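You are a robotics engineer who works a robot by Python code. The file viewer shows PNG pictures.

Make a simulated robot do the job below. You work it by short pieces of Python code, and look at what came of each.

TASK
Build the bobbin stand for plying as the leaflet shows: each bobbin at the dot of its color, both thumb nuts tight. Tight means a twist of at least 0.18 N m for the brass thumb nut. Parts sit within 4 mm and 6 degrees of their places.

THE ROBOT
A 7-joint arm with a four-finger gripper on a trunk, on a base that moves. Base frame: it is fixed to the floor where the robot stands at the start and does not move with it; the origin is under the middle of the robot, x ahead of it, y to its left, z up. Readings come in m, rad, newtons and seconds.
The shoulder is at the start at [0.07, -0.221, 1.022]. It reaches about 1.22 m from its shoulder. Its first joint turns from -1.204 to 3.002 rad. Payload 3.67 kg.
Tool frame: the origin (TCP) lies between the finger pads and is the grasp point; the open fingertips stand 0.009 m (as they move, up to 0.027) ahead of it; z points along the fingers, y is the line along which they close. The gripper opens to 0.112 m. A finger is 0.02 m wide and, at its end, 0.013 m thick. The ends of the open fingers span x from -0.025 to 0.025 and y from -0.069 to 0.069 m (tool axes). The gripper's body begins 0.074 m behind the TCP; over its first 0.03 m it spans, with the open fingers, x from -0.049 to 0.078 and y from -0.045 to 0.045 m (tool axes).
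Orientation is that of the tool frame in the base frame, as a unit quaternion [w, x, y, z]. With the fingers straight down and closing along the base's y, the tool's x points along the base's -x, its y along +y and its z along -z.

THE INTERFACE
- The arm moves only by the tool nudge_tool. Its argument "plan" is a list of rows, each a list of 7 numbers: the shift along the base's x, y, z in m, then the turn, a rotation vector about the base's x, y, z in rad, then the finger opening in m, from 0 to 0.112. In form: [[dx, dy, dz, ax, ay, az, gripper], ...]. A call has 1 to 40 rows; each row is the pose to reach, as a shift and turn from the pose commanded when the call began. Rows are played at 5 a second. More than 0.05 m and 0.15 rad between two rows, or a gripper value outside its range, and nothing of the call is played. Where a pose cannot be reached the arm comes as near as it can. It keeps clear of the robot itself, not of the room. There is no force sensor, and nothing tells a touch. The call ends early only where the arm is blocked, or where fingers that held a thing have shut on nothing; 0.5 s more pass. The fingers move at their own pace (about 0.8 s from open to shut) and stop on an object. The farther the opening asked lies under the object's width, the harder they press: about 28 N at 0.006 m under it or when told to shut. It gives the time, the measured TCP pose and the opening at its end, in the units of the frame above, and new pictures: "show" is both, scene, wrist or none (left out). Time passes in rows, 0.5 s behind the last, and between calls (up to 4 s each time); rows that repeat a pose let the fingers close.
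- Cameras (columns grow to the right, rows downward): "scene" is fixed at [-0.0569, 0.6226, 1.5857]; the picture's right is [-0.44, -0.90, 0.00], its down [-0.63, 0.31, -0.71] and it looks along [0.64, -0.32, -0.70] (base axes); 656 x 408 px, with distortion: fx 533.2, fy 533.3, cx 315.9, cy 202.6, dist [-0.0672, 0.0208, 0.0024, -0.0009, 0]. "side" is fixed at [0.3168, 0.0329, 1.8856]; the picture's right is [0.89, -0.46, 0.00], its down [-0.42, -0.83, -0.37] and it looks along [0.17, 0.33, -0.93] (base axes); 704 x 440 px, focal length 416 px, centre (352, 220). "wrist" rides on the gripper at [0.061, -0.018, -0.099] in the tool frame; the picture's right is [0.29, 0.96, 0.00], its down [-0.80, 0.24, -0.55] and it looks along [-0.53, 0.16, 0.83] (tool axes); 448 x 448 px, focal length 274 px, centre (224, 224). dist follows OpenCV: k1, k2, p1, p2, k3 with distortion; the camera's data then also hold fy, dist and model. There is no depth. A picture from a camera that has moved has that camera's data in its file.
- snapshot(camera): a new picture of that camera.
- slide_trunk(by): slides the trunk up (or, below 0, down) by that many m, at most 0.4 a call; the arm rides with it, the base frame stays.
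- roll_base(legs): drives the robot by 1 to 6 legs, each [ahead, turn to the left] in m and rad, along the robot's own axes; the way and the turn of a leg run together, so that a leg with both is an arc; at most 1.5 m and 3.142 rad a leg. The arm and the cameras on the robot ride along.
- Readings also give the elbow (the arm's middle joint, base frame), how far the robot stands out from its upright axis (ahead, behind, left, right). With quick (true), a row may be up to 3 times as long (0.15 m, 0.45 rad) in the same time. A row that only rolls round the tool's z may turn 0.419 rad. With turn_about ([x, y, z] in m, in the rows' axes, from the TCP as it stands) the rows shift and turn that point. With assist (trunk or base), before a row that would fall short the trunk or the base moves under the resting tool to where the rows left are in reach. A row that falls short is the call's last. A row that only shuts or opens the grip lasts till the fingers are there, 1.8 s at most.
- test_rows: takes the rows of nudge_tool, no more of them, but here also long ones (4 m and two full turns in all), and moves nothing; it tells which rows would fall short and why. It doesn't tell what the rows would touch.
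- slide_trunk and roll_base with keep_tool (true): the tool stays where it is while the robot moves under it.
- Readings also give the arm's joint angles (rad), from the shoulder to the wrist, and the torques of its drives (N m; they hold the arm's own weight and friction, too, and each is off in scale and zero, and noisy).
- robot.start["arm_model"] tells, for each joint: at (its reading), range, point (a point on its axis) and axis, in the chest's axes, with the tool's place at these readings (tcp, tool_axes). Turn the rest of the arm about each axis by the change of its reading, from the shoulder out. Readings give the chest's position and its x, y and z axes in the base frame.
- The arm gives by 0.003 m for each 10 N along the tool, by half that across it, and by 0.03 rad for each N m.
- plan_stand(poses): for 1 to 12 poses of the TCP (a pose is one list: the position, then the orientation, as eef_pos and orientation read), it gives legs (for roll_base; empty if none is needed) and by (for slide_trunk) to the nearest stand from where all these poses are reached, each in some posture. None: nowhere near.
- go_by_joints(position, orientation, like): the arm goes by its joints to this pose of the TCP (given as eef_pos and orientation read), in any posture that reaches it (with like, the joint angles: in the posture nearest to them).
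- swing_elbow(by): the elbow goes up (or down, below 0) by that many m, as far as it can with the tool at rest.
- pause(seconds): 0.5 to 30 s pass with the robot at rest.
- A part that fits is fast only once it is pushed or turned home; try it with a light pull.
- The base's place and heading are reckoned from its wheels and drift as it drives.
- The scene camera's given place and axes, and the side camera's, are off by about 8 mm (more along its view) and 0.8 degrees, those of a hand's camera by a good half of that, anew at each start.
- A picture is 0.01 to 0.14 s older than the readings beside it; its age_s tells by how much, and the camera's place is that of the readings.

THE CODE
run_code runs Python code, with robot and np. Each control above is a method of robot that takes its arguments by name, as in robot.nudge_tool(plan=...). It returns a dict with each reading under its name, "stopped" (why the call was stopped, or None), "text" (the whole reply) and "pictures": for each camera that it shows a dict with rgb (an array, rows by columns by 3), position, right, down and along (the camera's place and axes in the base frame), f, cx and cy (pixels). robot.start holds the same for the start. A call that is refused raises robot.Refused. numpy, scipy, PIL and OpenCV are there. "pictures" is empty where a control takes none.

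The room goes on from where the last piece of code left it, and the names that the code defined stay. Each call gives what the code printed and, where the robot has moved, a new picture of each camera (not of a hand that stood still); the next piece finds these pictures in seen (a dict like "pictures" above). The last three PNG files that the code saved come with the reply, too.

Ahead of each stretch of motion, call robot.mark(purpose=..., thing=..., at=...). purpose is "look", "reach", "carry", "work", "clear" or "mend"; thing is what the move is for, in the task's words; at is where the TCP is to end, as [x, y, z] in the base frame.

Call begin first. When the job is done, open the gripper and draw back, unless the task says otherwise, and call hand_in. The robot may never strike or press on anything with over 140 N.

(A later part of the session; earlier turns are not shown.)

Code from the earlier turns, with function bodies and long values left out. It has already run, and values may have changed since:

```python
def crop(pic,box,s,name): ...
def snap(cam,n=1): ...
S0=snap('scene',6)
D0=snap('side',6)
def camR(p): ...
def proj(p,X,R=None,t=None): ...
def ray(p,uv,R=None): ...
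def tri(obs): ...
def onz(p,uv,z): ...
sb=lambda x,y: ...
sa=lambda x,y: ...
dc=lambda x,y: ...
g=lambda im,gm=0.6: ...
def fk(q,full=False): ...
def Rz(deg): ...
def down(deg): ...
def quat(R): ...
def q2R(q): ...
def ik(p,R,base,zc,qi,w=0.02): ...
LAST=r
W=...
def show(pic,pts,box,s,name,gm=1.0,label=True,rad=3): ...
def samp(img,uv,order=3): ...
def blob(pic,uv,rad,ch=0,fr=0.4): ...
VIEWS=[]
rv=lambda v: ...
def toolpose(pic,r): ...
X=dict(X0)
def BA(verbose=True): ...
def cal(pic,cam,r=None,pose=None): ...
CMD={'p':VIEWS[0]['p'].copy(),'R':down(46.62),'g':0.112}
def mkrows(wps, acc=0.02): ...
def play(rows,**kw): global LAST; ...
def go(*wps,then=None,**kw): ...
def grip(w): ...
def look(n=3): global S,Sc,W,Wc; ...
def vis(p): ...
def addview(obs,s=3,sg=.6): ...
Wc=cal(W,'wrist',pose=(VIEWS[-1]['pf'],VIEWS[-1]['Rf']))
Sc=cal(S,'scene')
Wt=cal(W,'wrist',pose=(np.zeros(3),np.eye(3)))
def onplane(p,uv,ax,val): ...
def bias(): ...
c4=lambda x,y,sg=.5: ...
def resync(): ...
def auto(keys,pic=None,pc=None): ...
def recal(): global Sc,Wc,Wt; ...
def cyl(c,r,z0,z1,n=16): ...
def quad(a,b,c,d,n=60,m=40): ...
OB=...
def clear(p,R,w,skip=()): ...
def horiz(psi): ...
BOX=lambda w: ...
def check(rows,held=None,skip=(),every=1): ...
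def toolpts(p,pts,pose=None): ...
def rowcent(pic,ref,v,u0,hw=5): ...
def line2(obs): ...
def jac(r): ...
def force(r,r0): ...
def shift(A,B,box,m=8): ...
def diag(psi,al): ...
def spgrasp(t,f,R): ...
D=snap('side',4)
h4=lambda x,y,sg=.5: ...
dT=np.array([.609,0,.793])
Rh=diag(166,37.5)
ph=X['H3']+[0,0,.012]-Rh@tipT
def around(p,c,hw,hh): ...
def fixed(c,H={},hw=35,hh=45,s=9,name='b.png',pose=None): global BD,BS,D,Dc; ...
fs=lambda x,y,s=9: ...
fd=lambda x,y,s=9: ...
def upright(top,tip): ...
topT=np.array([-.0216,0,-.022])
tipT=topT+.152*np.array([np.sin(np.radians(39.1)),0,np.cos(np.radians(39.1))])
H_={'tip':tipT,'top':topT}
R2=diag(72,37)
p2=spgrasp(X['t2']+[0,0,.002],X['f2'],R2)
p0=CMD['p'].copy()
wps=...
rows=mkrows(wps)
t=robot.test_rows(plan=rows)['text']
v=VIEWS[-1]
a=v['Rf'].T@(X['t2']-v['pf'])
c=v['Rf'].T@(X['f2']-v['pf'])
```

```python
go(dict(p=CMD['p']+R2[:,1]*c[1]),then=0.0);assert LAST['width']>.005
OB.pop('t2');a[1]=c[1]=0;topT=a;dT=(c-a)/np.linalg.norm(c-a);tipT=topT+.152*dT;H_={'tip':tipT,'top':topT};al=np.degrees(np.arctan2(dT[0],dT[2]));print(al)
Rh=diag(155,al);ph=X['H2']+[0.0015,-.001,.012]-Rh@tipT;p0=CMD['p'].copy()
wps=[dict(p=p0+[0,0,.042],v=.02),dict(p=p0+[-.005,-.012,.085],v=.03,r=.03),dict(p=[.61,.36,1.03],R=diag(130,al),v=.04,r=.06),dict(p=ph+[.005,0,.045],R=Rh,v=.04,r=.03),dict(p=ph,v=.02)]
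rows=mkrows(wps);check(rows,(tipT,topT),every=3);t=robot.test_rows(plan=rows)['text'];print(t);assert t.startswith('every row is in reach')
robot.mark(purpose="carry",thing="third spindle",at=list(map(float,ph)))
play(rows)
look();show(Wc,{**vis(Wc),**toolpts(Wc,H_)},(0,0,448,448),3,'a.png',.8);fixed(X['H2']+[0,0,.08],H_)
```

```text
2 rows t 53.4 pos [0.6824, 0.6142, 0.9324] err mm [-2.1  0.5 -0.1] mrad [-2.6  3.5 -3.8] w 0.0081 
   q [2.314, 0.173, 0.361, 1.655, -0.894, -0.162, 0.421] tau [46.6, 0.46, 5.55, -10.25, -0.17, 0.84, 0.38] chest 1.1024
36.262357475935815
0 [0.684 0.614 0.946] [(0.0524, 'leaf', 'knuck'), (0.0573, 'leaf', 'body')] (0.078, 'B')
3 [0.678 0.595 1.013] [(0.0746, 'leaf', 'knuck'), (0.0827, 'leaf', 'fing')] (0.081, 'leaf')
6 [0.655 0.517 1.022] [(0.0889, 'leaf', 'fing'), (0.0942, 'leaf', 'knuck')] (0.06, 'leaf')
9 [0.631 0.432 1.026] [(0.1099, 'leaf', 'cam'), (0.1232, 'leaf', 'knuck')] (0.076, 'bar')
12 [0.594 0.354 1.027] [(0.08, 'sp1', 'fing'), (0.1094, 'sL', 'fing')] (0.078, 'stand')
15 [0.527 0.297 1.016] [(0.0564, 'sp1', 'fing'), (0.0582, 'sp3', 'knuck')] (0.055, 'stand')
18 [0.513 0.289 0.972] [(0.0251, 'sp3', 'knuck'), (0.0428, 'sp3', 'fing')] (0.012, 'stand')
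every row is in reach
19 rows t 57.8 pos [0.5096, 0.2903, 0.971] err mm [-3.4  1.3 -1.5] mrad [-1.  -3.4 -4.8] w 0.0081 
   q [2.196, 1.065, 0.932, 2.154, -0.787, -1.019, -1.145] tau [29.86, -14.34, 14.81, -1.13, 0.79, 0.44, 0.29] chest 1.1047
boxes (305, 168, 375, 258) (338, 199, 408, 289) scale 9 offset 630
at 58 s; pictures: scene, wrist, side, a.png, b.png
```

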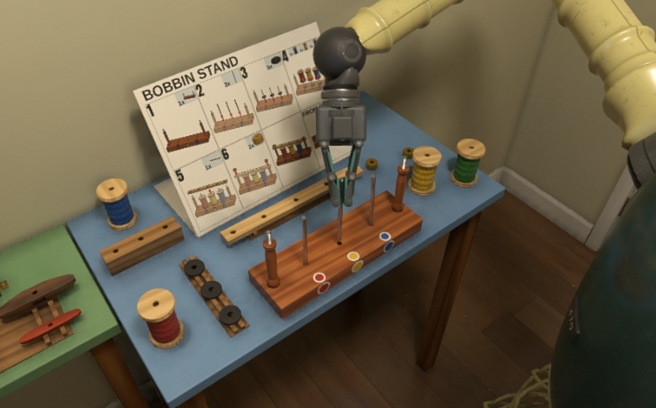

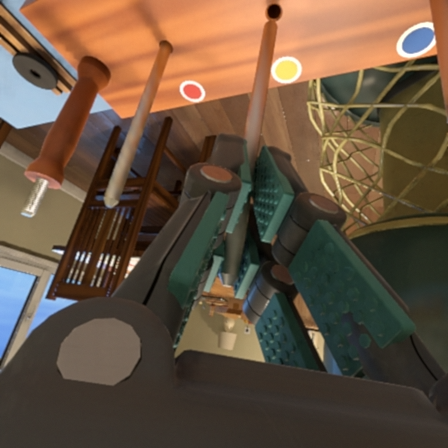

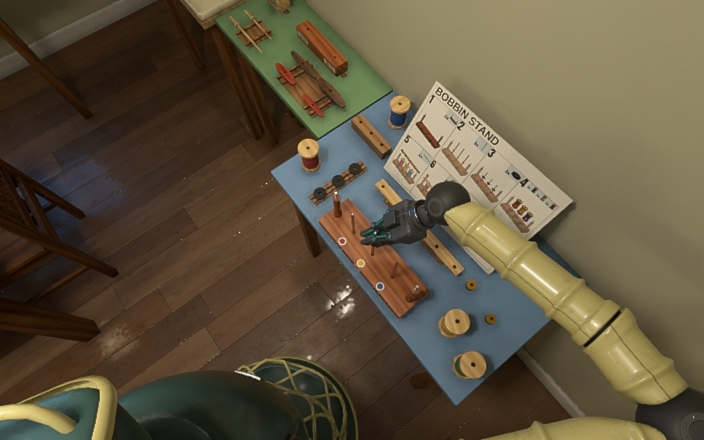

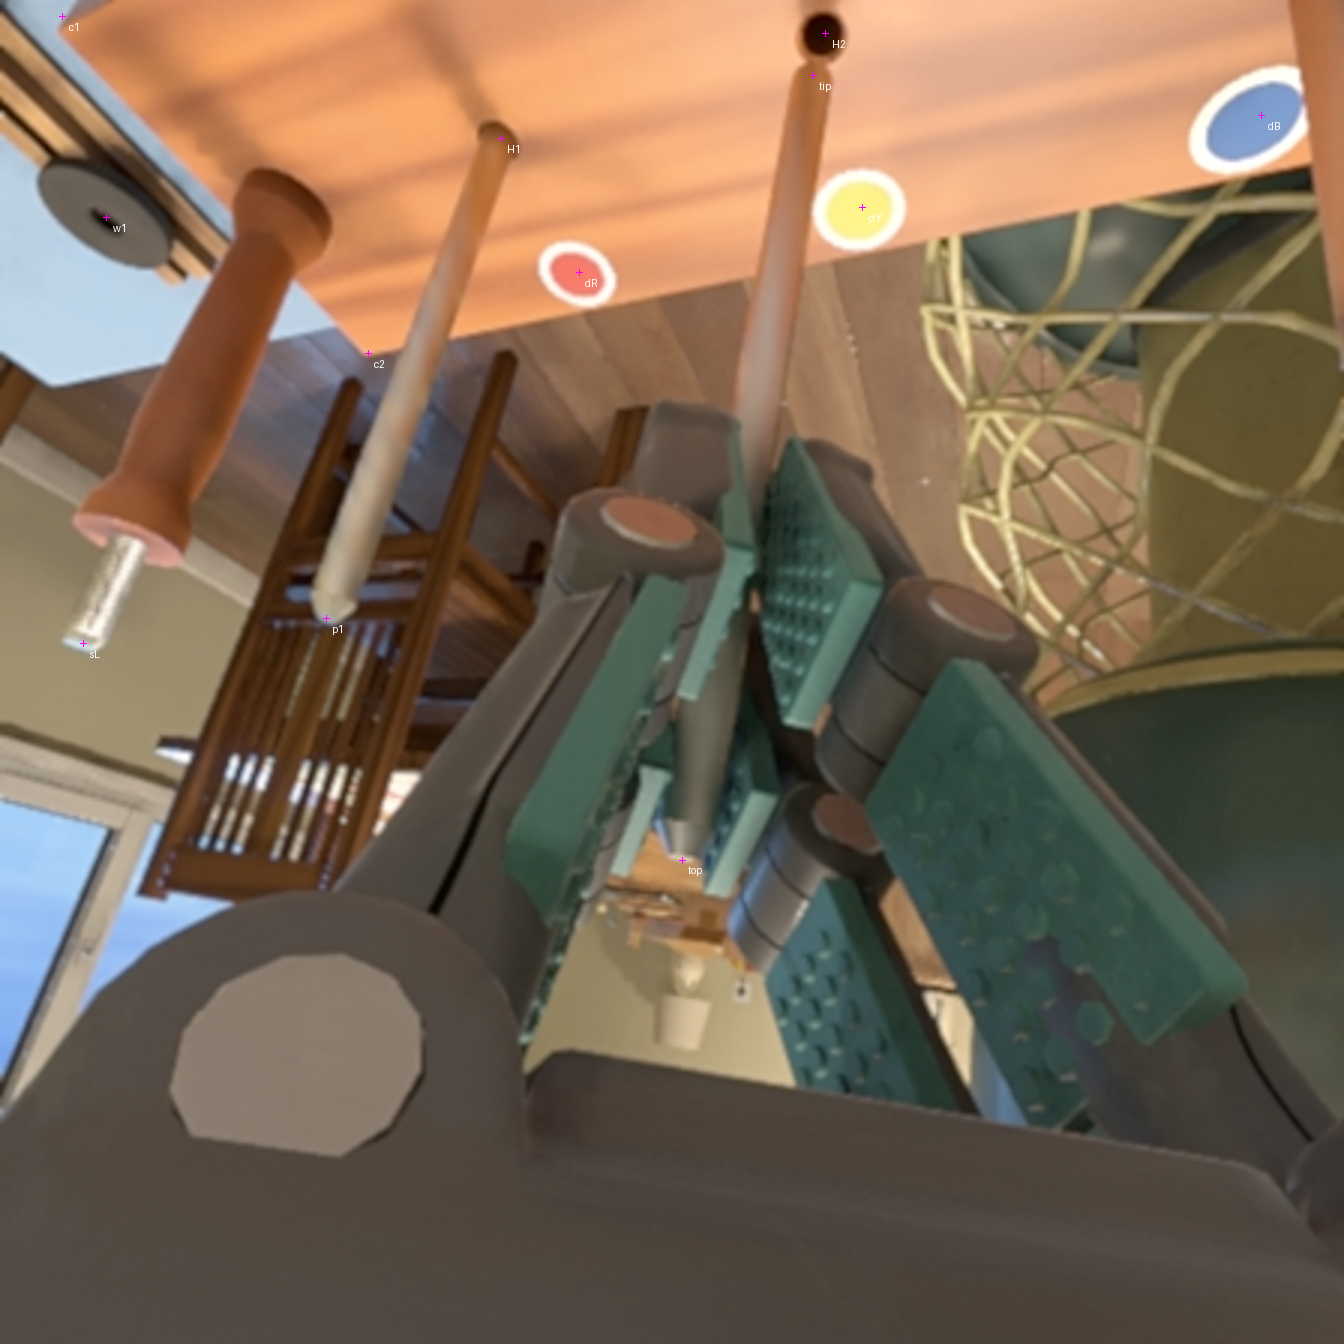

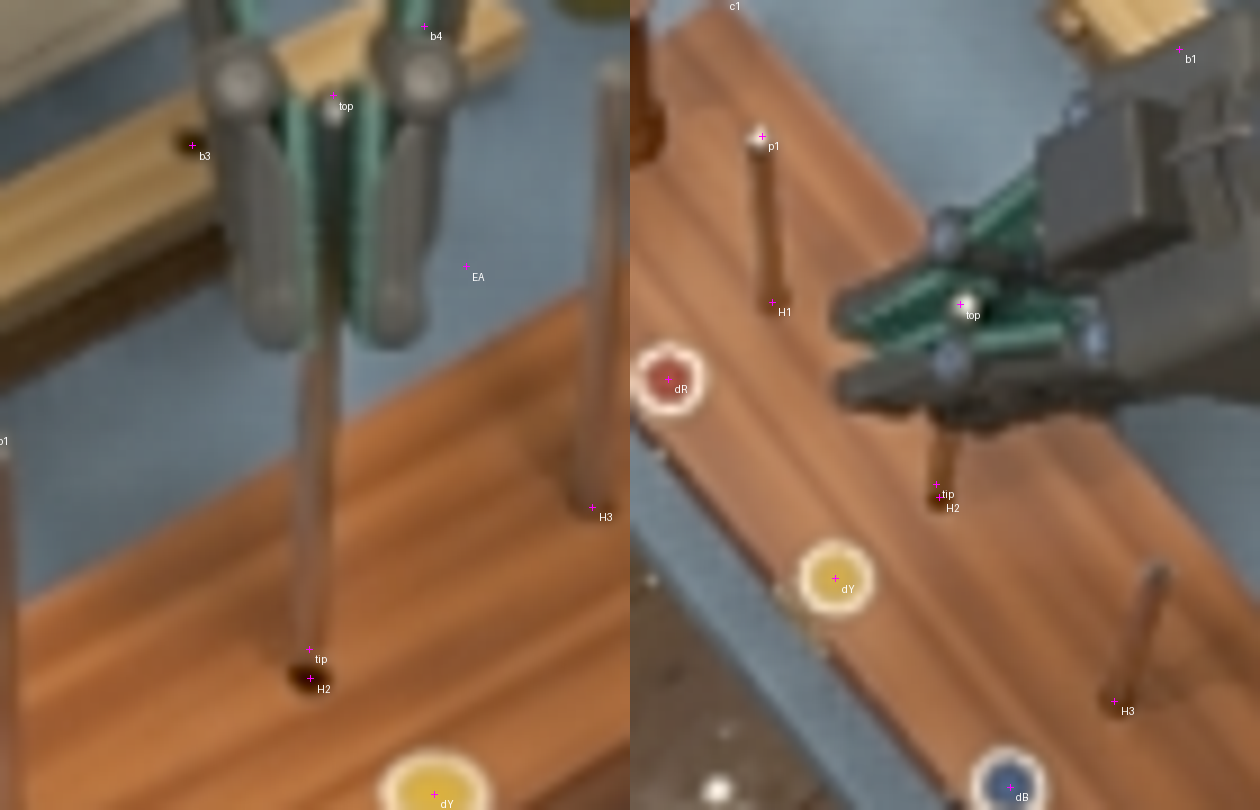

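```python
addview({'H2':(823,36,.4),'H1':(497,140,.6),'dR':(576.5,274,.3),'dY':(859.5,209.5,.3),'dB':(1254,120,.5),'sL':(83,641,.6),'w1':(107,217,.5),'c2':(369,359,.8)})
BA(False);recal();Dc=cal(D,'side');v=VIEWS[-1]
top,r=tri([(Wc,np.array((682,858))/3),(Sc,fs(332,102)),(Dc,fd(965,304))]);print(top,r,v['Rf'].T@(top-v['pf']))
tip,r=tri([(Wc,np.array((813,76))/3),(Sc,fs(311,638)),(Dc,fd(941,477))]);print(tip,r,v['Rf'].T@(tip-v['pf']))
print(top-X['H2'],tip-X['H2'],bias(),v['pf']+v['Rf']@tipT-X['H2'])
dR=upright(top,tip);b=bias()
pn=np.r_[X['H2'][:2],tip[2]]+dR@(v['pf']-tip)-b;print(pn-CMD['p']);assert np.linalg.norm(pn-CMD['p'])<.004
REF=LAST;dz=(v['pf']+v['Rf']@topT)[2]-.9615+.0025
robot.mark(purpose="work",thing="third spindle into the middle hole",at=list(map(float,pn-[0,0,dz])))
go(dict(p=pn-[0,0,.005],R=dR@CMD['R'],v=.008),dict(p=pn-[0,0,.02],v=.006),dict(p=pn-[0,0,dz],v=.008));force(LAST,REF)
look();pt,Rt=toolpose(W,LAST);print('top',pt+Rt@topT);fixed(X['H2']+[0,0,.07],H_,s=7)
```

```text
[0.5083 0.2922 0.998 ] [array([-0.7774, -1.7217]), array([ 0.0607, -0.6027]), array([-0.2827,  0.1578])] [-0.0175 -0.0005 -0.0202]
[0.5098 0.292  0.8489] [array([-0.9663,  0.5384]), array([-0.3711, -0.1595]), array([0.0606, 0.4416])] [ 0.0715 -0.0006  0.0996]
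[-0.0012  0.0011  0.1621] [0.0004 0.0009 0.013 ] [-0.0028  0.0018 -0.0011] [-0.0006  0.0007  0.0109]
[ 0.0009 -0.0011 -0.    ]
6 rows t 59.4 pos [0.5124, 0.2882, 0.9341] err mm [-1.5  0.2  1.4] mrad [ 6.2 -7.4 -2.9] w 0.0081 
   q [2.15, 1.066, 0.899, 2.155, -0.815, -0.965, -1.183] tau [26.05, -13.64, 12.0, -0.19, -0.12, -0.15, 0.22] chest 1.1048
   F on tool [-0.7  1.2  7. ] dtau [-3.81  0.7  -2.81  0.94 -0.91 -0.59 -0.07]
top [0.5106 0.2901 0.9619]
boxes (305, 172, 375, 262) (338, 200, 408, 290) scale 7 offset 490
at 59 s; pictures: scene, wrist, side, b.png
```

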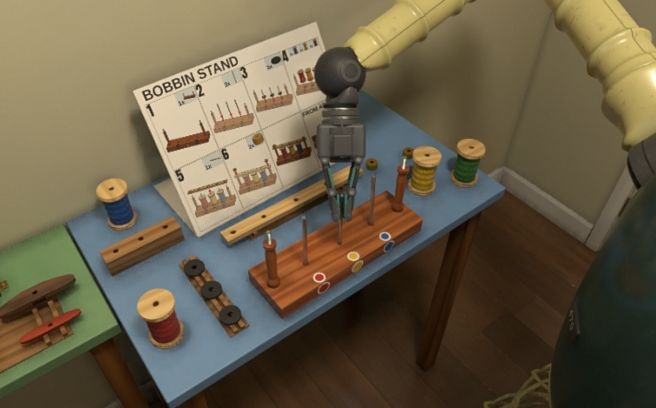

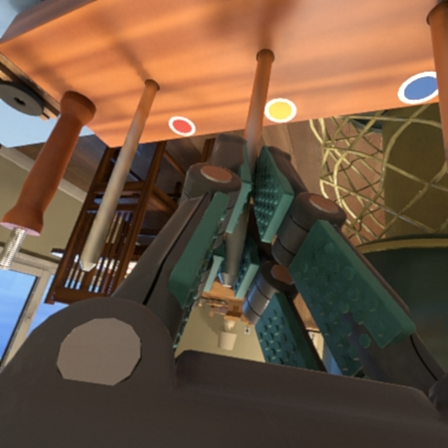

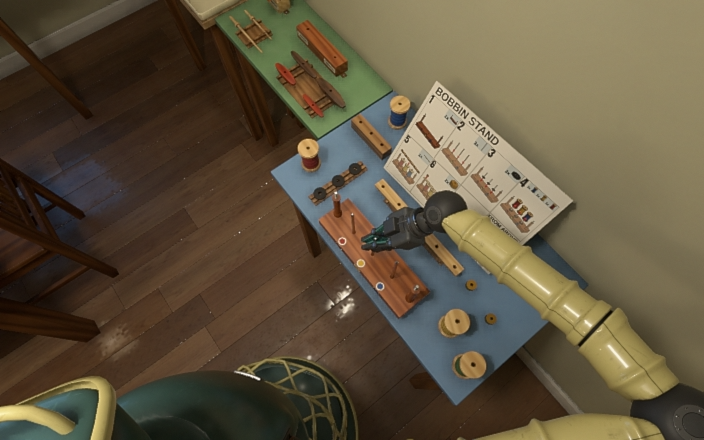

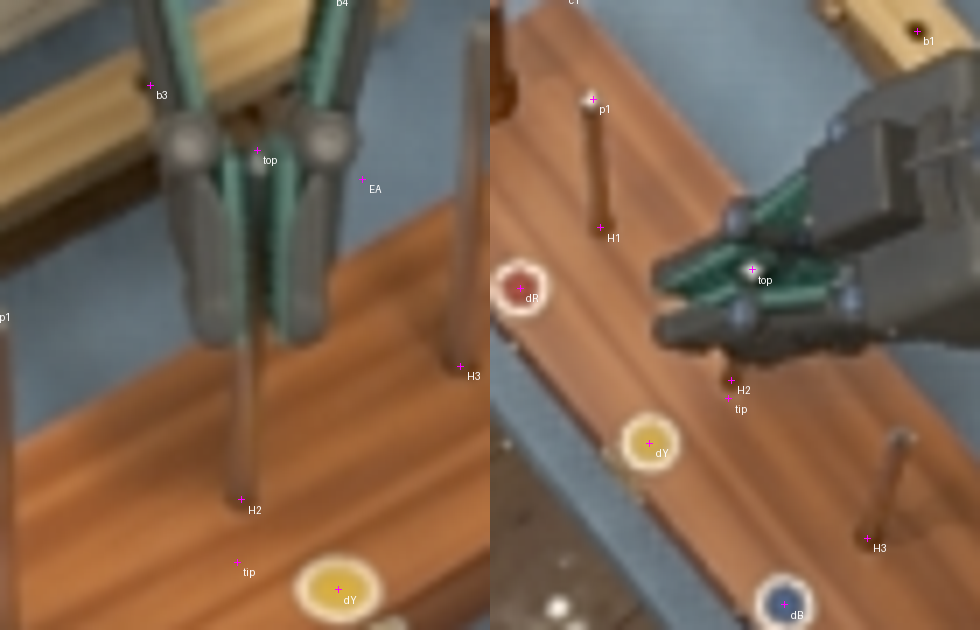

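```python
robot.mark(purpose="clear",thing="third spindle",at=list(map(float,CMD['p']+[0.03,0,.09])))
go(dict(p=CMD['p']+[0,0,.002]),then=.026)
OB['sp2']=cyl(X['H2'],.004,.84,.964)
def circ(c,r,n=48,R=np.eye(3)):
    a=np.linspace(0,2*np.pi,n+1);return np.asarray(c)+r*np.stack([np.cos(a),np.sin(a),0*a],-1)@R.T
def vc(j): v=VIEWS[j];return cal(v['pic'],'wrist',pose=(v['pf'],v['Rf']))
A=vc(-1);print(X['w1'],X['w2'],X['w3'],X['B'],X['n1'])
show(A,{'a':proj(A,circ(X['w1'],.02)),'b':proj(A,circ(X['w1']-[0,0,.004],.02)),'p':proj(A,circ(np.r_[X['sL'][:2],.943],.012))},(0,30,100,230),6,'a.png',.7)
A=vc(-2);show(A,{'a':proj(A,circ(X['B'],.029)),'a2':proj(A,circ(X['B']-[0,0,.006],.029)),'b':proj(A,circ(np.r_[X['B'][:2],.803],.029))},(0,0,180,180),6,'b.png',.7)
S0c=cal(S0,'scene');D0c=cal(D0,'side')
for a,b in [(sa(755,882),dc(113,446)),(sa(847,826),dc(140,480)),(sa(585,481),dc(352,337))]: print('plate',tri([(S0c,a),(D0c,b)]))
```

```text
2 rows t 60.2 pos [0.5132, 0.2889, 0.9344] err mm [-0.7  0.9 -0.3] mrad [ 3.3 -0.3 -3.5] w 0.0257 
   q [2.149, 1.066, 0.901, 2.154, -0.812, -0.967, -1.185] tau [29.89, -12.74, 15.6, -0.88, 0.84, 0.14, 0.43] chest 1.1046
[0.4677 0.5229 0.8162] [0.5319 0.5345 0.8162] [0.5931 0.5472 0.8162] [0.7883 0.6392 0.8893] [0.7026 0.1041 0.8149]
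plate (array([0.4355, 0.5353, 0.8036]), [array([-0.0907, -0.0521]), array([-0.0198,  0.0576])])
plate (array([0.4403, 0.5006, 0.8068]), [array([-0.3378, -0.1943]), array([-0.0785,  0.2185])])
plate (array([0.6284, 0.5332, 0.8033]), [array([-0.3972, -0.2368]), array([-0.0786,  0.2881])])
at 60 s; pictures: scene, wrist, side, a.png, b.png
```

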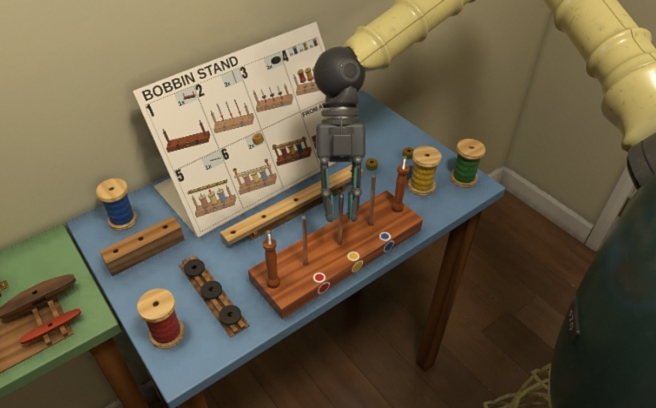

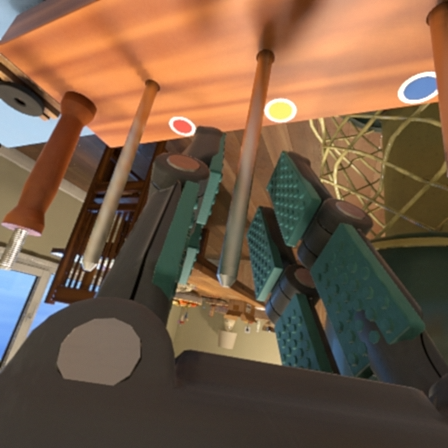

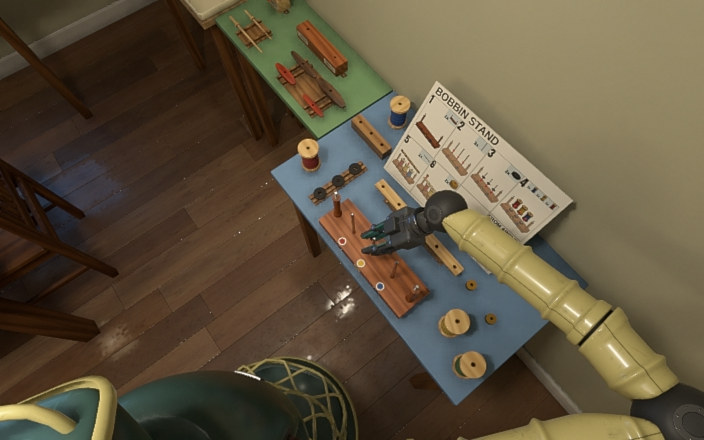

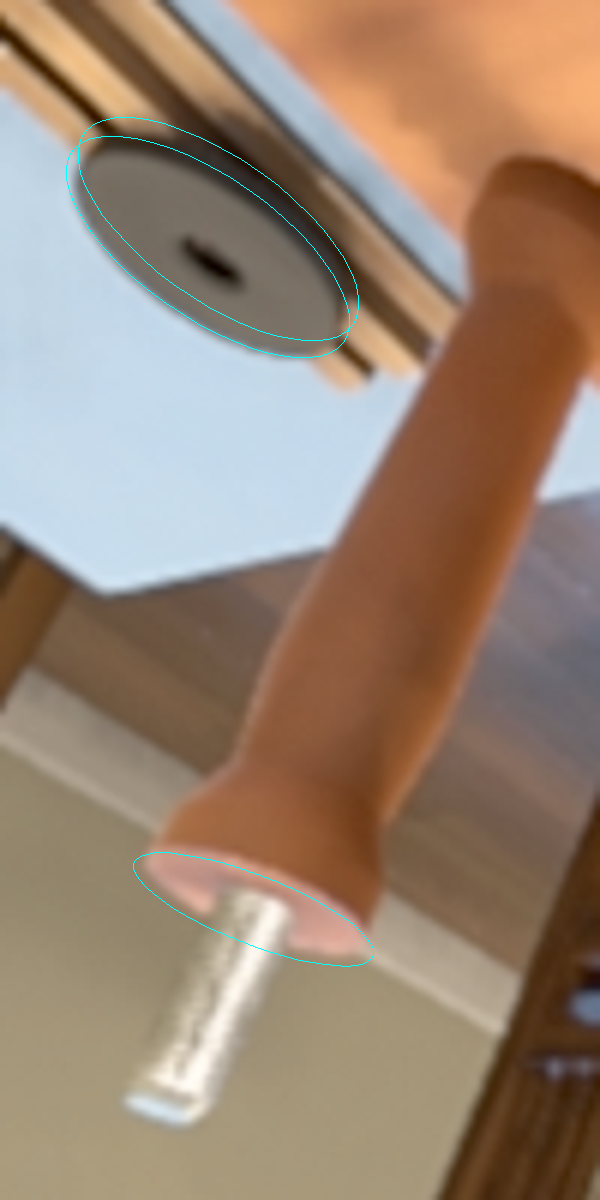

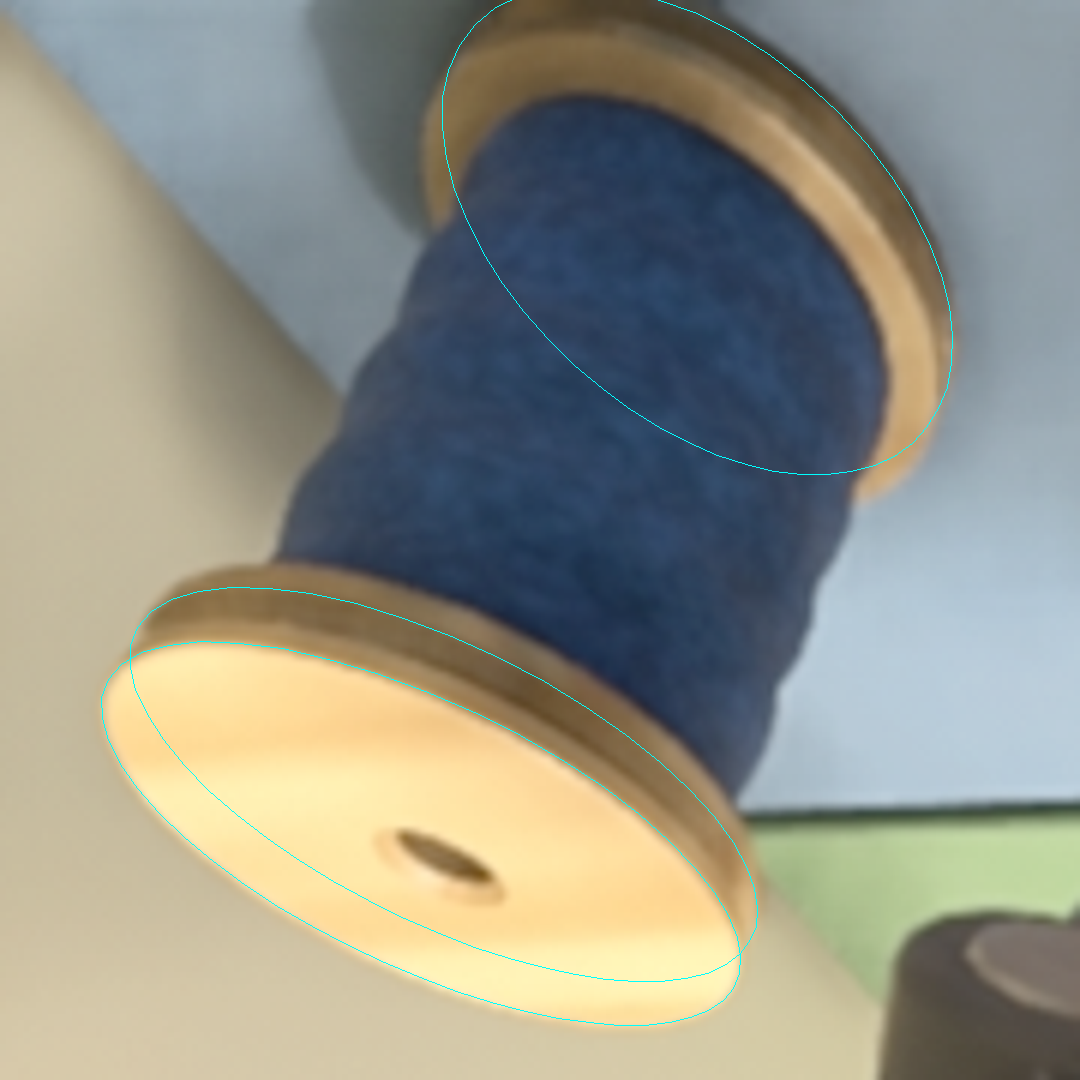

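```python
RW=down(191.2);p0=CMD['p'].copy();pw=np.r_[X['w3'][:2],.868]
wps=[dict(p=p0-CMD['R'][:,2]*.07+[0,0,.045],v=.035,r=.035),dict(p=pw+[0,0,.13],R=RW,g=.054,r=.06),dict(p=pw,v=.035)]
rows=mkrows(wps);check(rows,every=2);t=robot.test_rows(plan=rows)['text'];print(t);assert t.startswith('every row is in reach')
robot.mark(purpose="reach",thing="washer",at=list(map(float,pw-[0,0,.035])))
play(rows);print(LAST['elbow'])
look();show(Wc,{**vis(Wc),**{k+'c':proj(Wc,circ(X[k],.019)) for k in('w1','w2','w3')}},(0,0,448,448),3,'a.png',.8);fixed(X['H2']+[0,0,.1],hw=50,hh=45,s=7)
```

```text
0 [0.518 0.286 0.947] [(0.0, 'sp2', 'fing'), (0.0051, 'sp2', 'knuck')] 
2 [0.541 0.276 1.007] [(0.0258, 'sp2', 'fing'), (0.0324, 'sp3', 'fing')] 
4 [0.56  0.322 1.029] [(0.0477, 'sp2', 'fing'), (0.0655, 'sp1', 'fing')] 
6 [0.572 0.403 1.018] [(0.0506, 'sp1', 'fing'), (0.0652, 'sL', 'fing')] 
8 [0.584 0.485 1.007] [(0.0726, 'sL', 'fing'), (0.0913, 'sL', 'knuck')] 
10 [0.592 0.54  0.973] [(0.0835, 'R', 'fing'), (0.0972, 'sL', 'fing')] 
12 [0.593 0.547 0.906] [(0.0578, 'R', 'fing'), (0.0582, 'R', 'knuck')] 
14 [0.593 0.547 0.868] [(0.0442, 'bar', 'fing'), (0.0485, 'R', 'knuck')] 
every row is in reach
15 rows t 64.1 pos [0.591, 0.548, 0.8687] err mm [-2.1  0.8  0.7] mrad [2.  0.2 0.9] w 0.0548 
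   q [1.991, 0.396, 0.925, 1.59, -1.152, -1.126, -1.557] tau [47.96, -1.19, 14.18, -5.36, -0.03, 0.11, 0.29] chest 1.1042
[0.6498, 0.1114, 1.2812]
boxes (291, 160, 391, 250) (324, 196, 424, 286) scale 7 offset 700
at 64 s; pictures: scene, wrist, side, a.png, b.png
```

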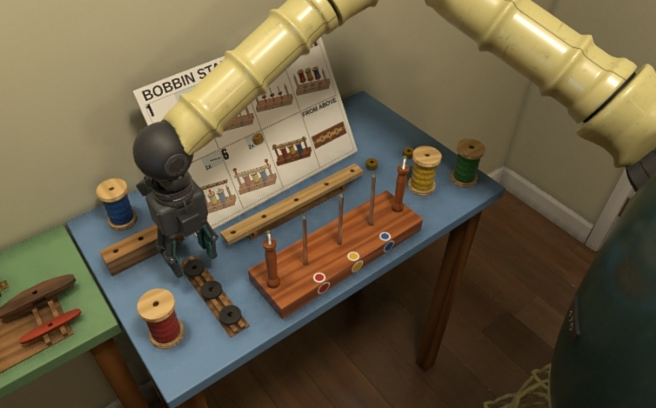

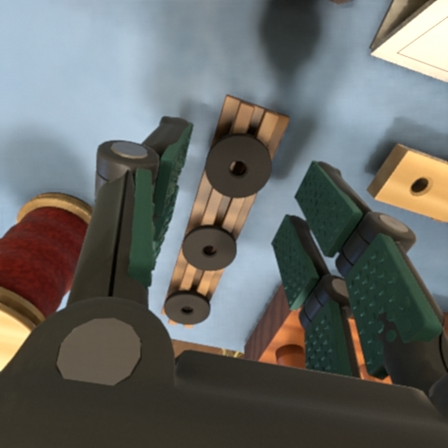

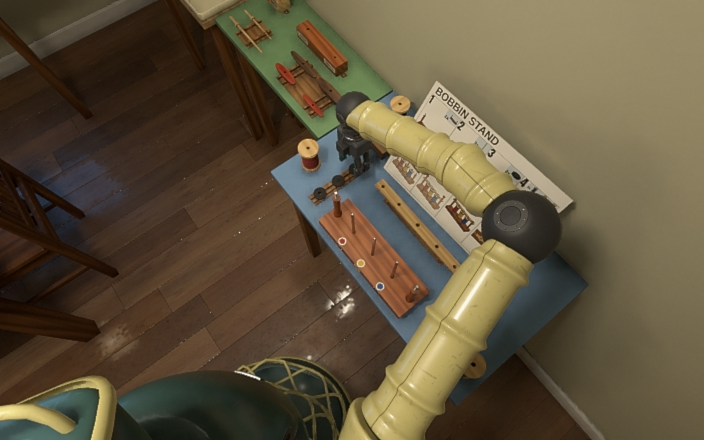

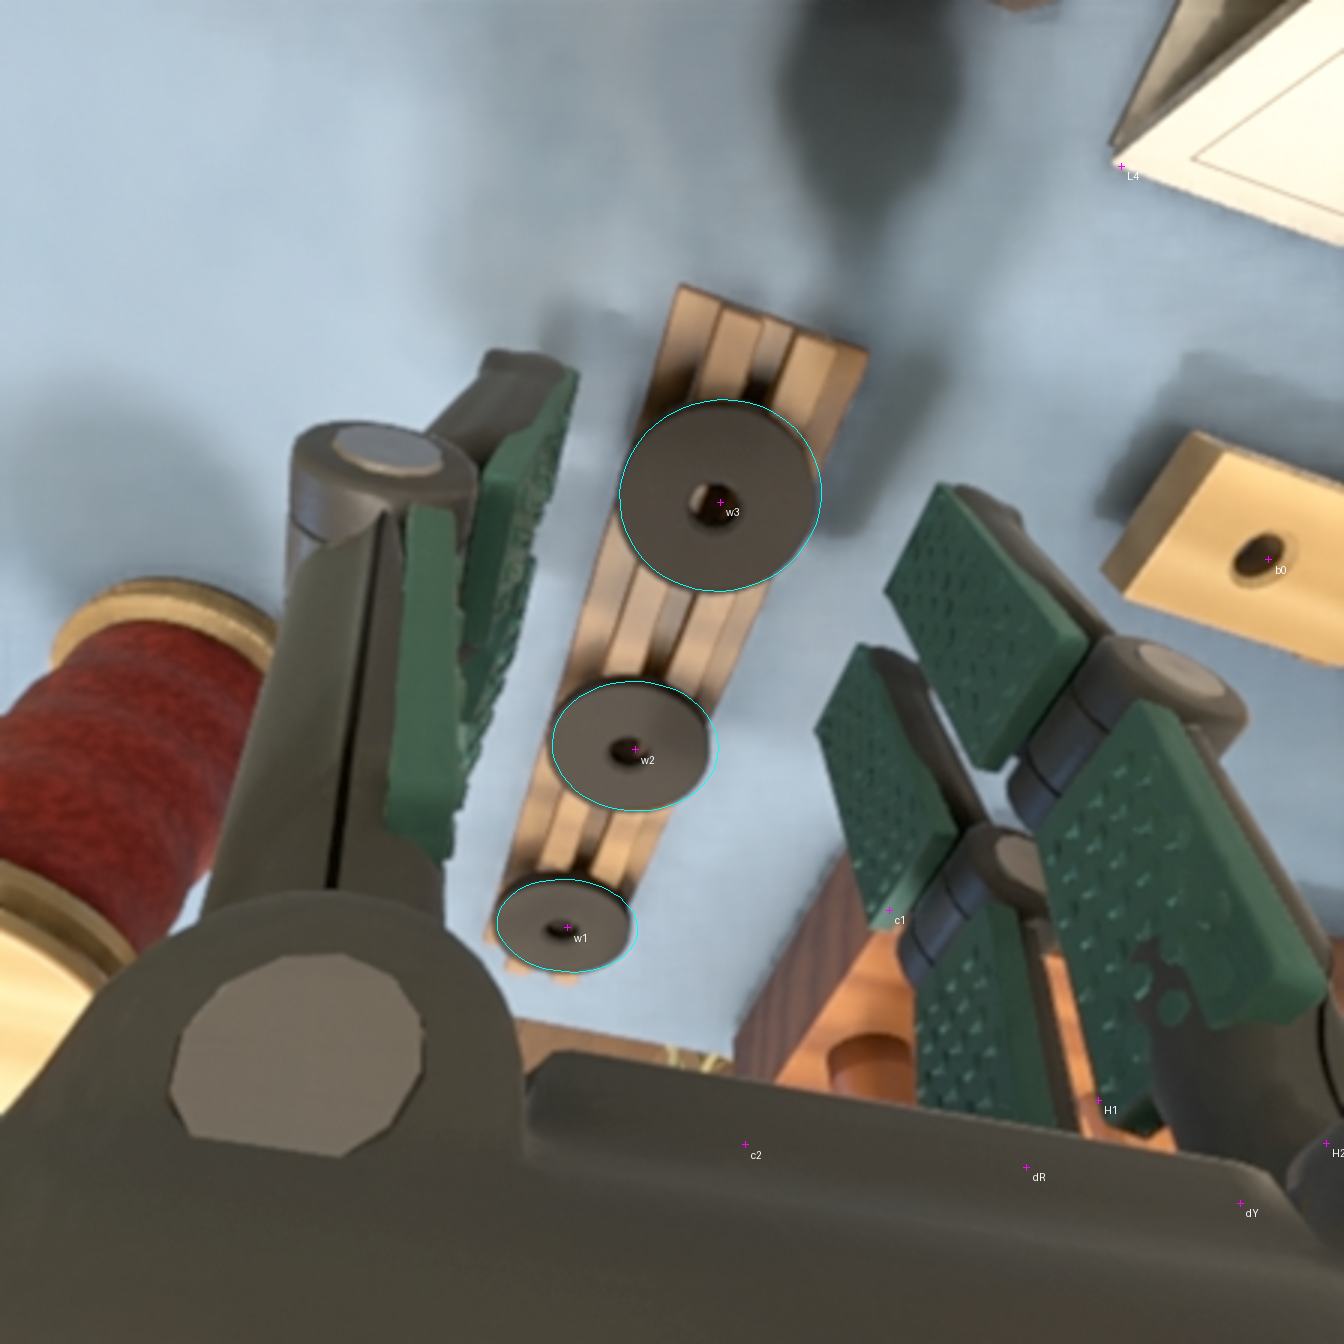

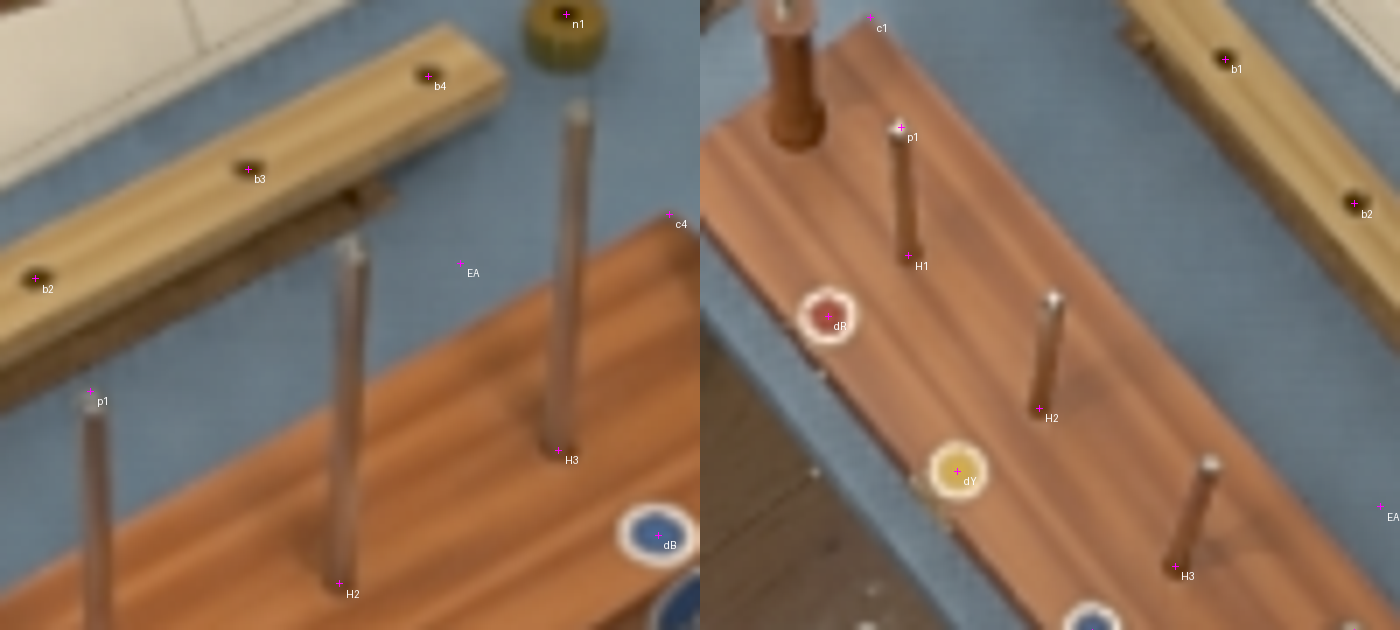

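```python
addview({'w3':(716,507,.4),'w2':(628,752,.4),'w1':(562,930,.4),'b0':(1264,559,.5),'L4':(1112,163,.8)});BA();recal();Dc=cal(D,'side');b=bias();print(b,X['w3'],X['w2'],X['w1'])
TIP={}
for k,a,c in [(1,(92,395),(898,128)),(2,(352,240),(1053,299)),(3,(578,106),(1211,463))]:
    TIP[k],r=tri([(Sc,fs(*a,7)),(Dc,fd(*c,7))]);print(k,TIP[k],TIP[k]-X[f'H{k}'],r)
print(onplane(Wt,np.array((938,484))/3,0,.025),onplane(Wt,np.array((579,371))/3,0,.025))
pw=X['w3']+[0,0,.0175];REF=LAST
robot.mark(purpose="reach",thing="washer",at=list(map(float,pw)))
go(dict(p=pw-b,v=.015),then=.028);force(LAST,REF)
look();show(Wc,{k+'c':proj(Wc,circ(X[k],.019)) for k in('w1','w2','w3')},(130,100,350,330),4,'a.png',.7)
```

```text
cost 60.98762938163212 n 265
scene [ 0.0052 -0.0043 -0.0037  0.0037 -0.0017 -0.0052] side [-0.0029 -0.0031 -0.0034  0.0022  0.0007 -0.0073]
he [-0.0052 -0.0059  0.0047  0.0026 -0.0001 -0.0006] +- [0.0003 0.0003 0.0004 0.0013 0.0014 0.0011] pads [-0.0001  0.0002  0.0005 -0.0002]
rms {'scene': 0.29, 'side': 0.23, 'he': 0.57, 0: 0.3, 1: 0.56, 2: 0.37, 3: 0.28, 4: 0.12, 5: 0.3, 6: 0.38, 7: 0.27, 8: 0.32, 9: 0.53, 10: 0.37, 11: 0.11}
[-0.0025  0.001   0.0003] [0.5923 0.5472 0.8165] [0.5312 0.5352 0.8165] [0.4673 0.5234 0.8164]
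1 [0.4909 0.37   0.9616] [-0.0033  0.0023  0.1261] [array([-0.0122, -0.007 ]), array([-0.0031,  0.0089])]
2 [0.5087 0.2915 0.9615] [-0.0006  0.0003  0.1258] [array([0.3199, 0.1781]), array([ 0.0919, -0.2461])]
3 [0.527  0.2175 0.9605] [0.0025 0.0027 0.1249] [array([0.0792, 0.0427]), array([ 0.025 , -0.0639])]
[0.025  0.0274 0.0235] [ 0.025  -0.0279  0.0254]
4 rows t 66.4 pos [0.593, 0.5489, 0.8328] err mm [-1.8  2.7 -0.9] mrad [2.  0.2 0.9] w 0.0359 
   q [1.958, 0.384, 0.897, 1.581, -1.168, -1.08, -1.555] tau [47.74, -0.39, 13.24, -4.58, -0.04, -0.06, 0.28] chest 1.1042
   F on tool [-0.2  0.9  0.9] dtau [-0.22  0.8  -0.94  0.78 -0.01 -0.17 -0.01]
at 66 s; pictures: scene, wrist, side, a.png
```

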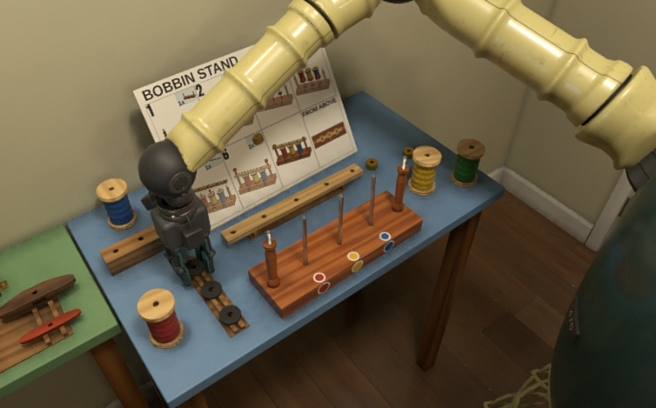

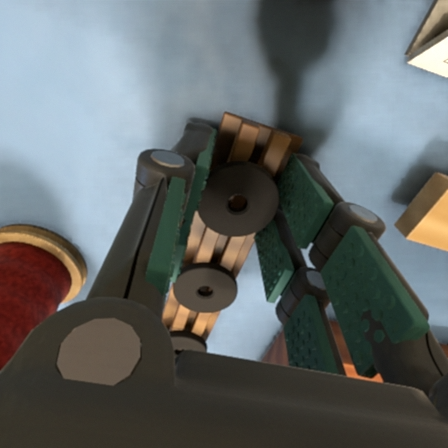

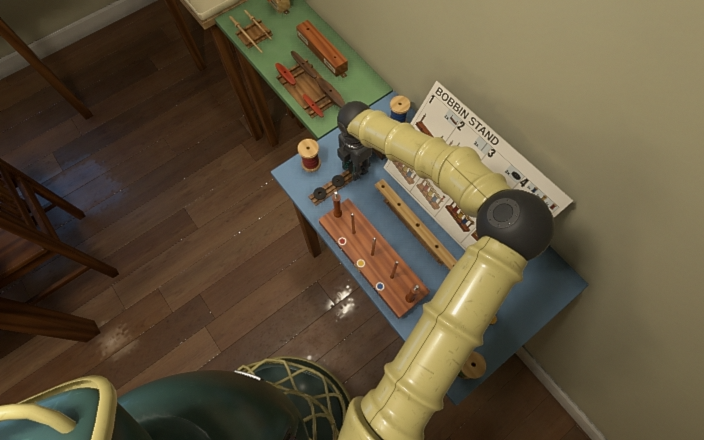

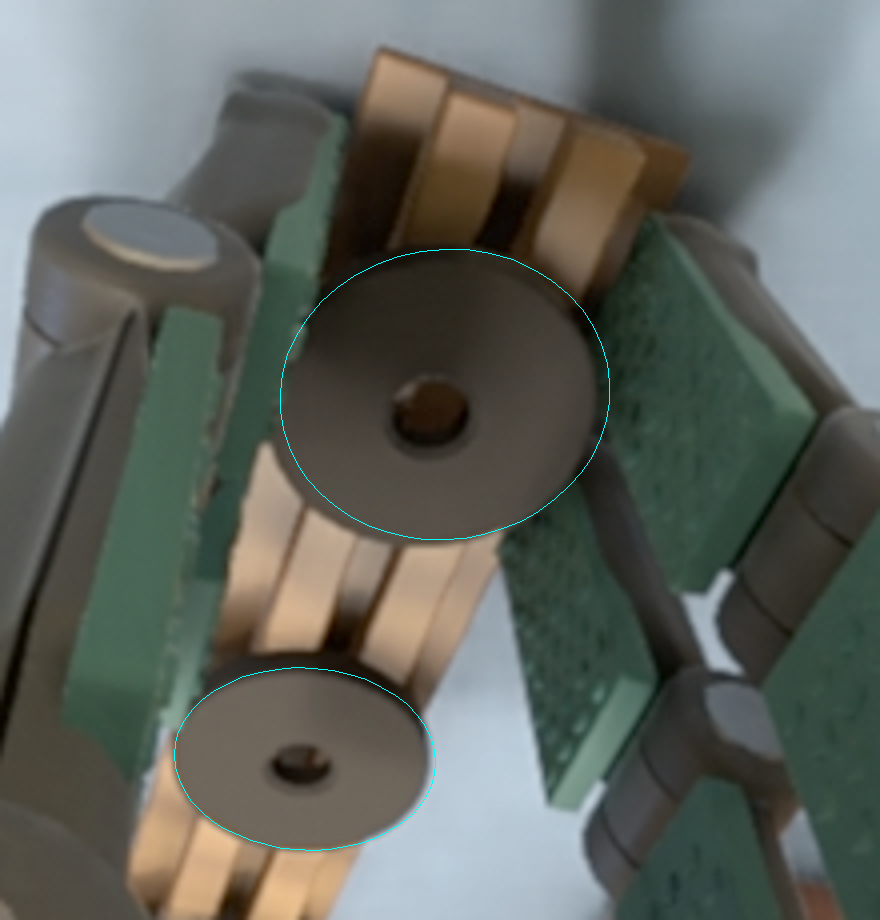

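```python
wT=onplane(Wt,(237.5,203.75),2,.0165);print(wT)
def over(k,hT,R,dz,via=[],lift=1.025,b=np.array([-.002,.001,0]),held=None,name='',up=None):
    ph=TIP[k]+[0,0,dz]-R@hT-b;p0=CMD['p'].copy()
    wps=[dict(p=p0+[0,0,.02],v=.02),dict(p=np.r_[p0[:2],lift if up is None else up],v=.04,r=.05)]+via+[dict(p=np.r_[ph[:2],lift],R=R,v=.04,r=.02),dict(p=ph,v=.02)]
    rows=mkrows(wps);check(rows,held,every=2);t=robot.test_rows(plan=rows)['text'];print(t);assert t.startswith('every row is in reach')
    robot.mark(purpose="carry",thing=name,at=list(map(float,ph)))
    play(rows);look()
over(3,wT,RW,.013,name='washer')
pt,Rt=toolpose(W,LAST);print(pt+Rt@wT-TIP[3])
show(Wc,{**vis(Wc),**{f'T{k}':proj(Wc,v) for k,v in TIP.items()},**toolpts(Wc,{'w':wT})},(0,0,448,448),3,'a.png',.8);fixed(TIP[3],{'w':circ(wT,.019)},s=7)
```

```text
[-0.0018  0.0004  0.0165]
0 [0.595 0.546 0.848] [(0.05, 'leaf', 'fing'), (0.0509, 'R', 'body')] 
2 [0.595 0.546 0.911] [(0.0688, 'R', 'fing'), (0.0703, 'R', 'knuck')] 
4 [0.594 0.545 0.99 ] [(0.1018, 'R', 'fing'), (0.109, 'sL', 'fing')] 
6 [0.583 0.484 1.025] [(0.0838, 'sL', 'fing'), (0.1027, 'sL', 'knuck')] 
8 [0.567 0.406 1.025] [(0.0594, 'sL', 'fing'), (0.0601, 'sp1', 'fing')] 
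10 [0.552 0.328 1.025] [(0.0396, 'sp2', 'fing'), (0.044, 'sp1', 'fing')] 
12 [0.537 0.251 1.025] [(0.034, 'sp3', 'fing'), (0.0365, 'sp2', 'fing')] 
14 [0.531 0.217 1.002] [(0.0111, 'sp3', 'fing'), (0.0394, 'sR', 'fing')] 
15 [0.531 0.217 0.99 ] [(0.0, 'sp3', 'fing'), (0.036, 'sR', 'fing')] 
every row is in reach
16 rows t 70.0 pos [0.5291, 0.2174, 0.9895] err mm [-1.6  0.1 -0.5] mrad [1.8 2.2 2.9] w 0.0359 
   q [2.445, 0.983, 0.833, 2.327, -1.213, -1.304, -1.405] tau [26.14, -16.81, 12.01, -4.6, -0.07, -0.01, 0.44] chest 1.1017
[0.0002 0.0004 0.0126]
boxes (338, 130, 408, 220) (362, 217, 432, 307) scale 7 offset 490
at 70 s; pictures: scene, wrist, side, a.png, b.png
```

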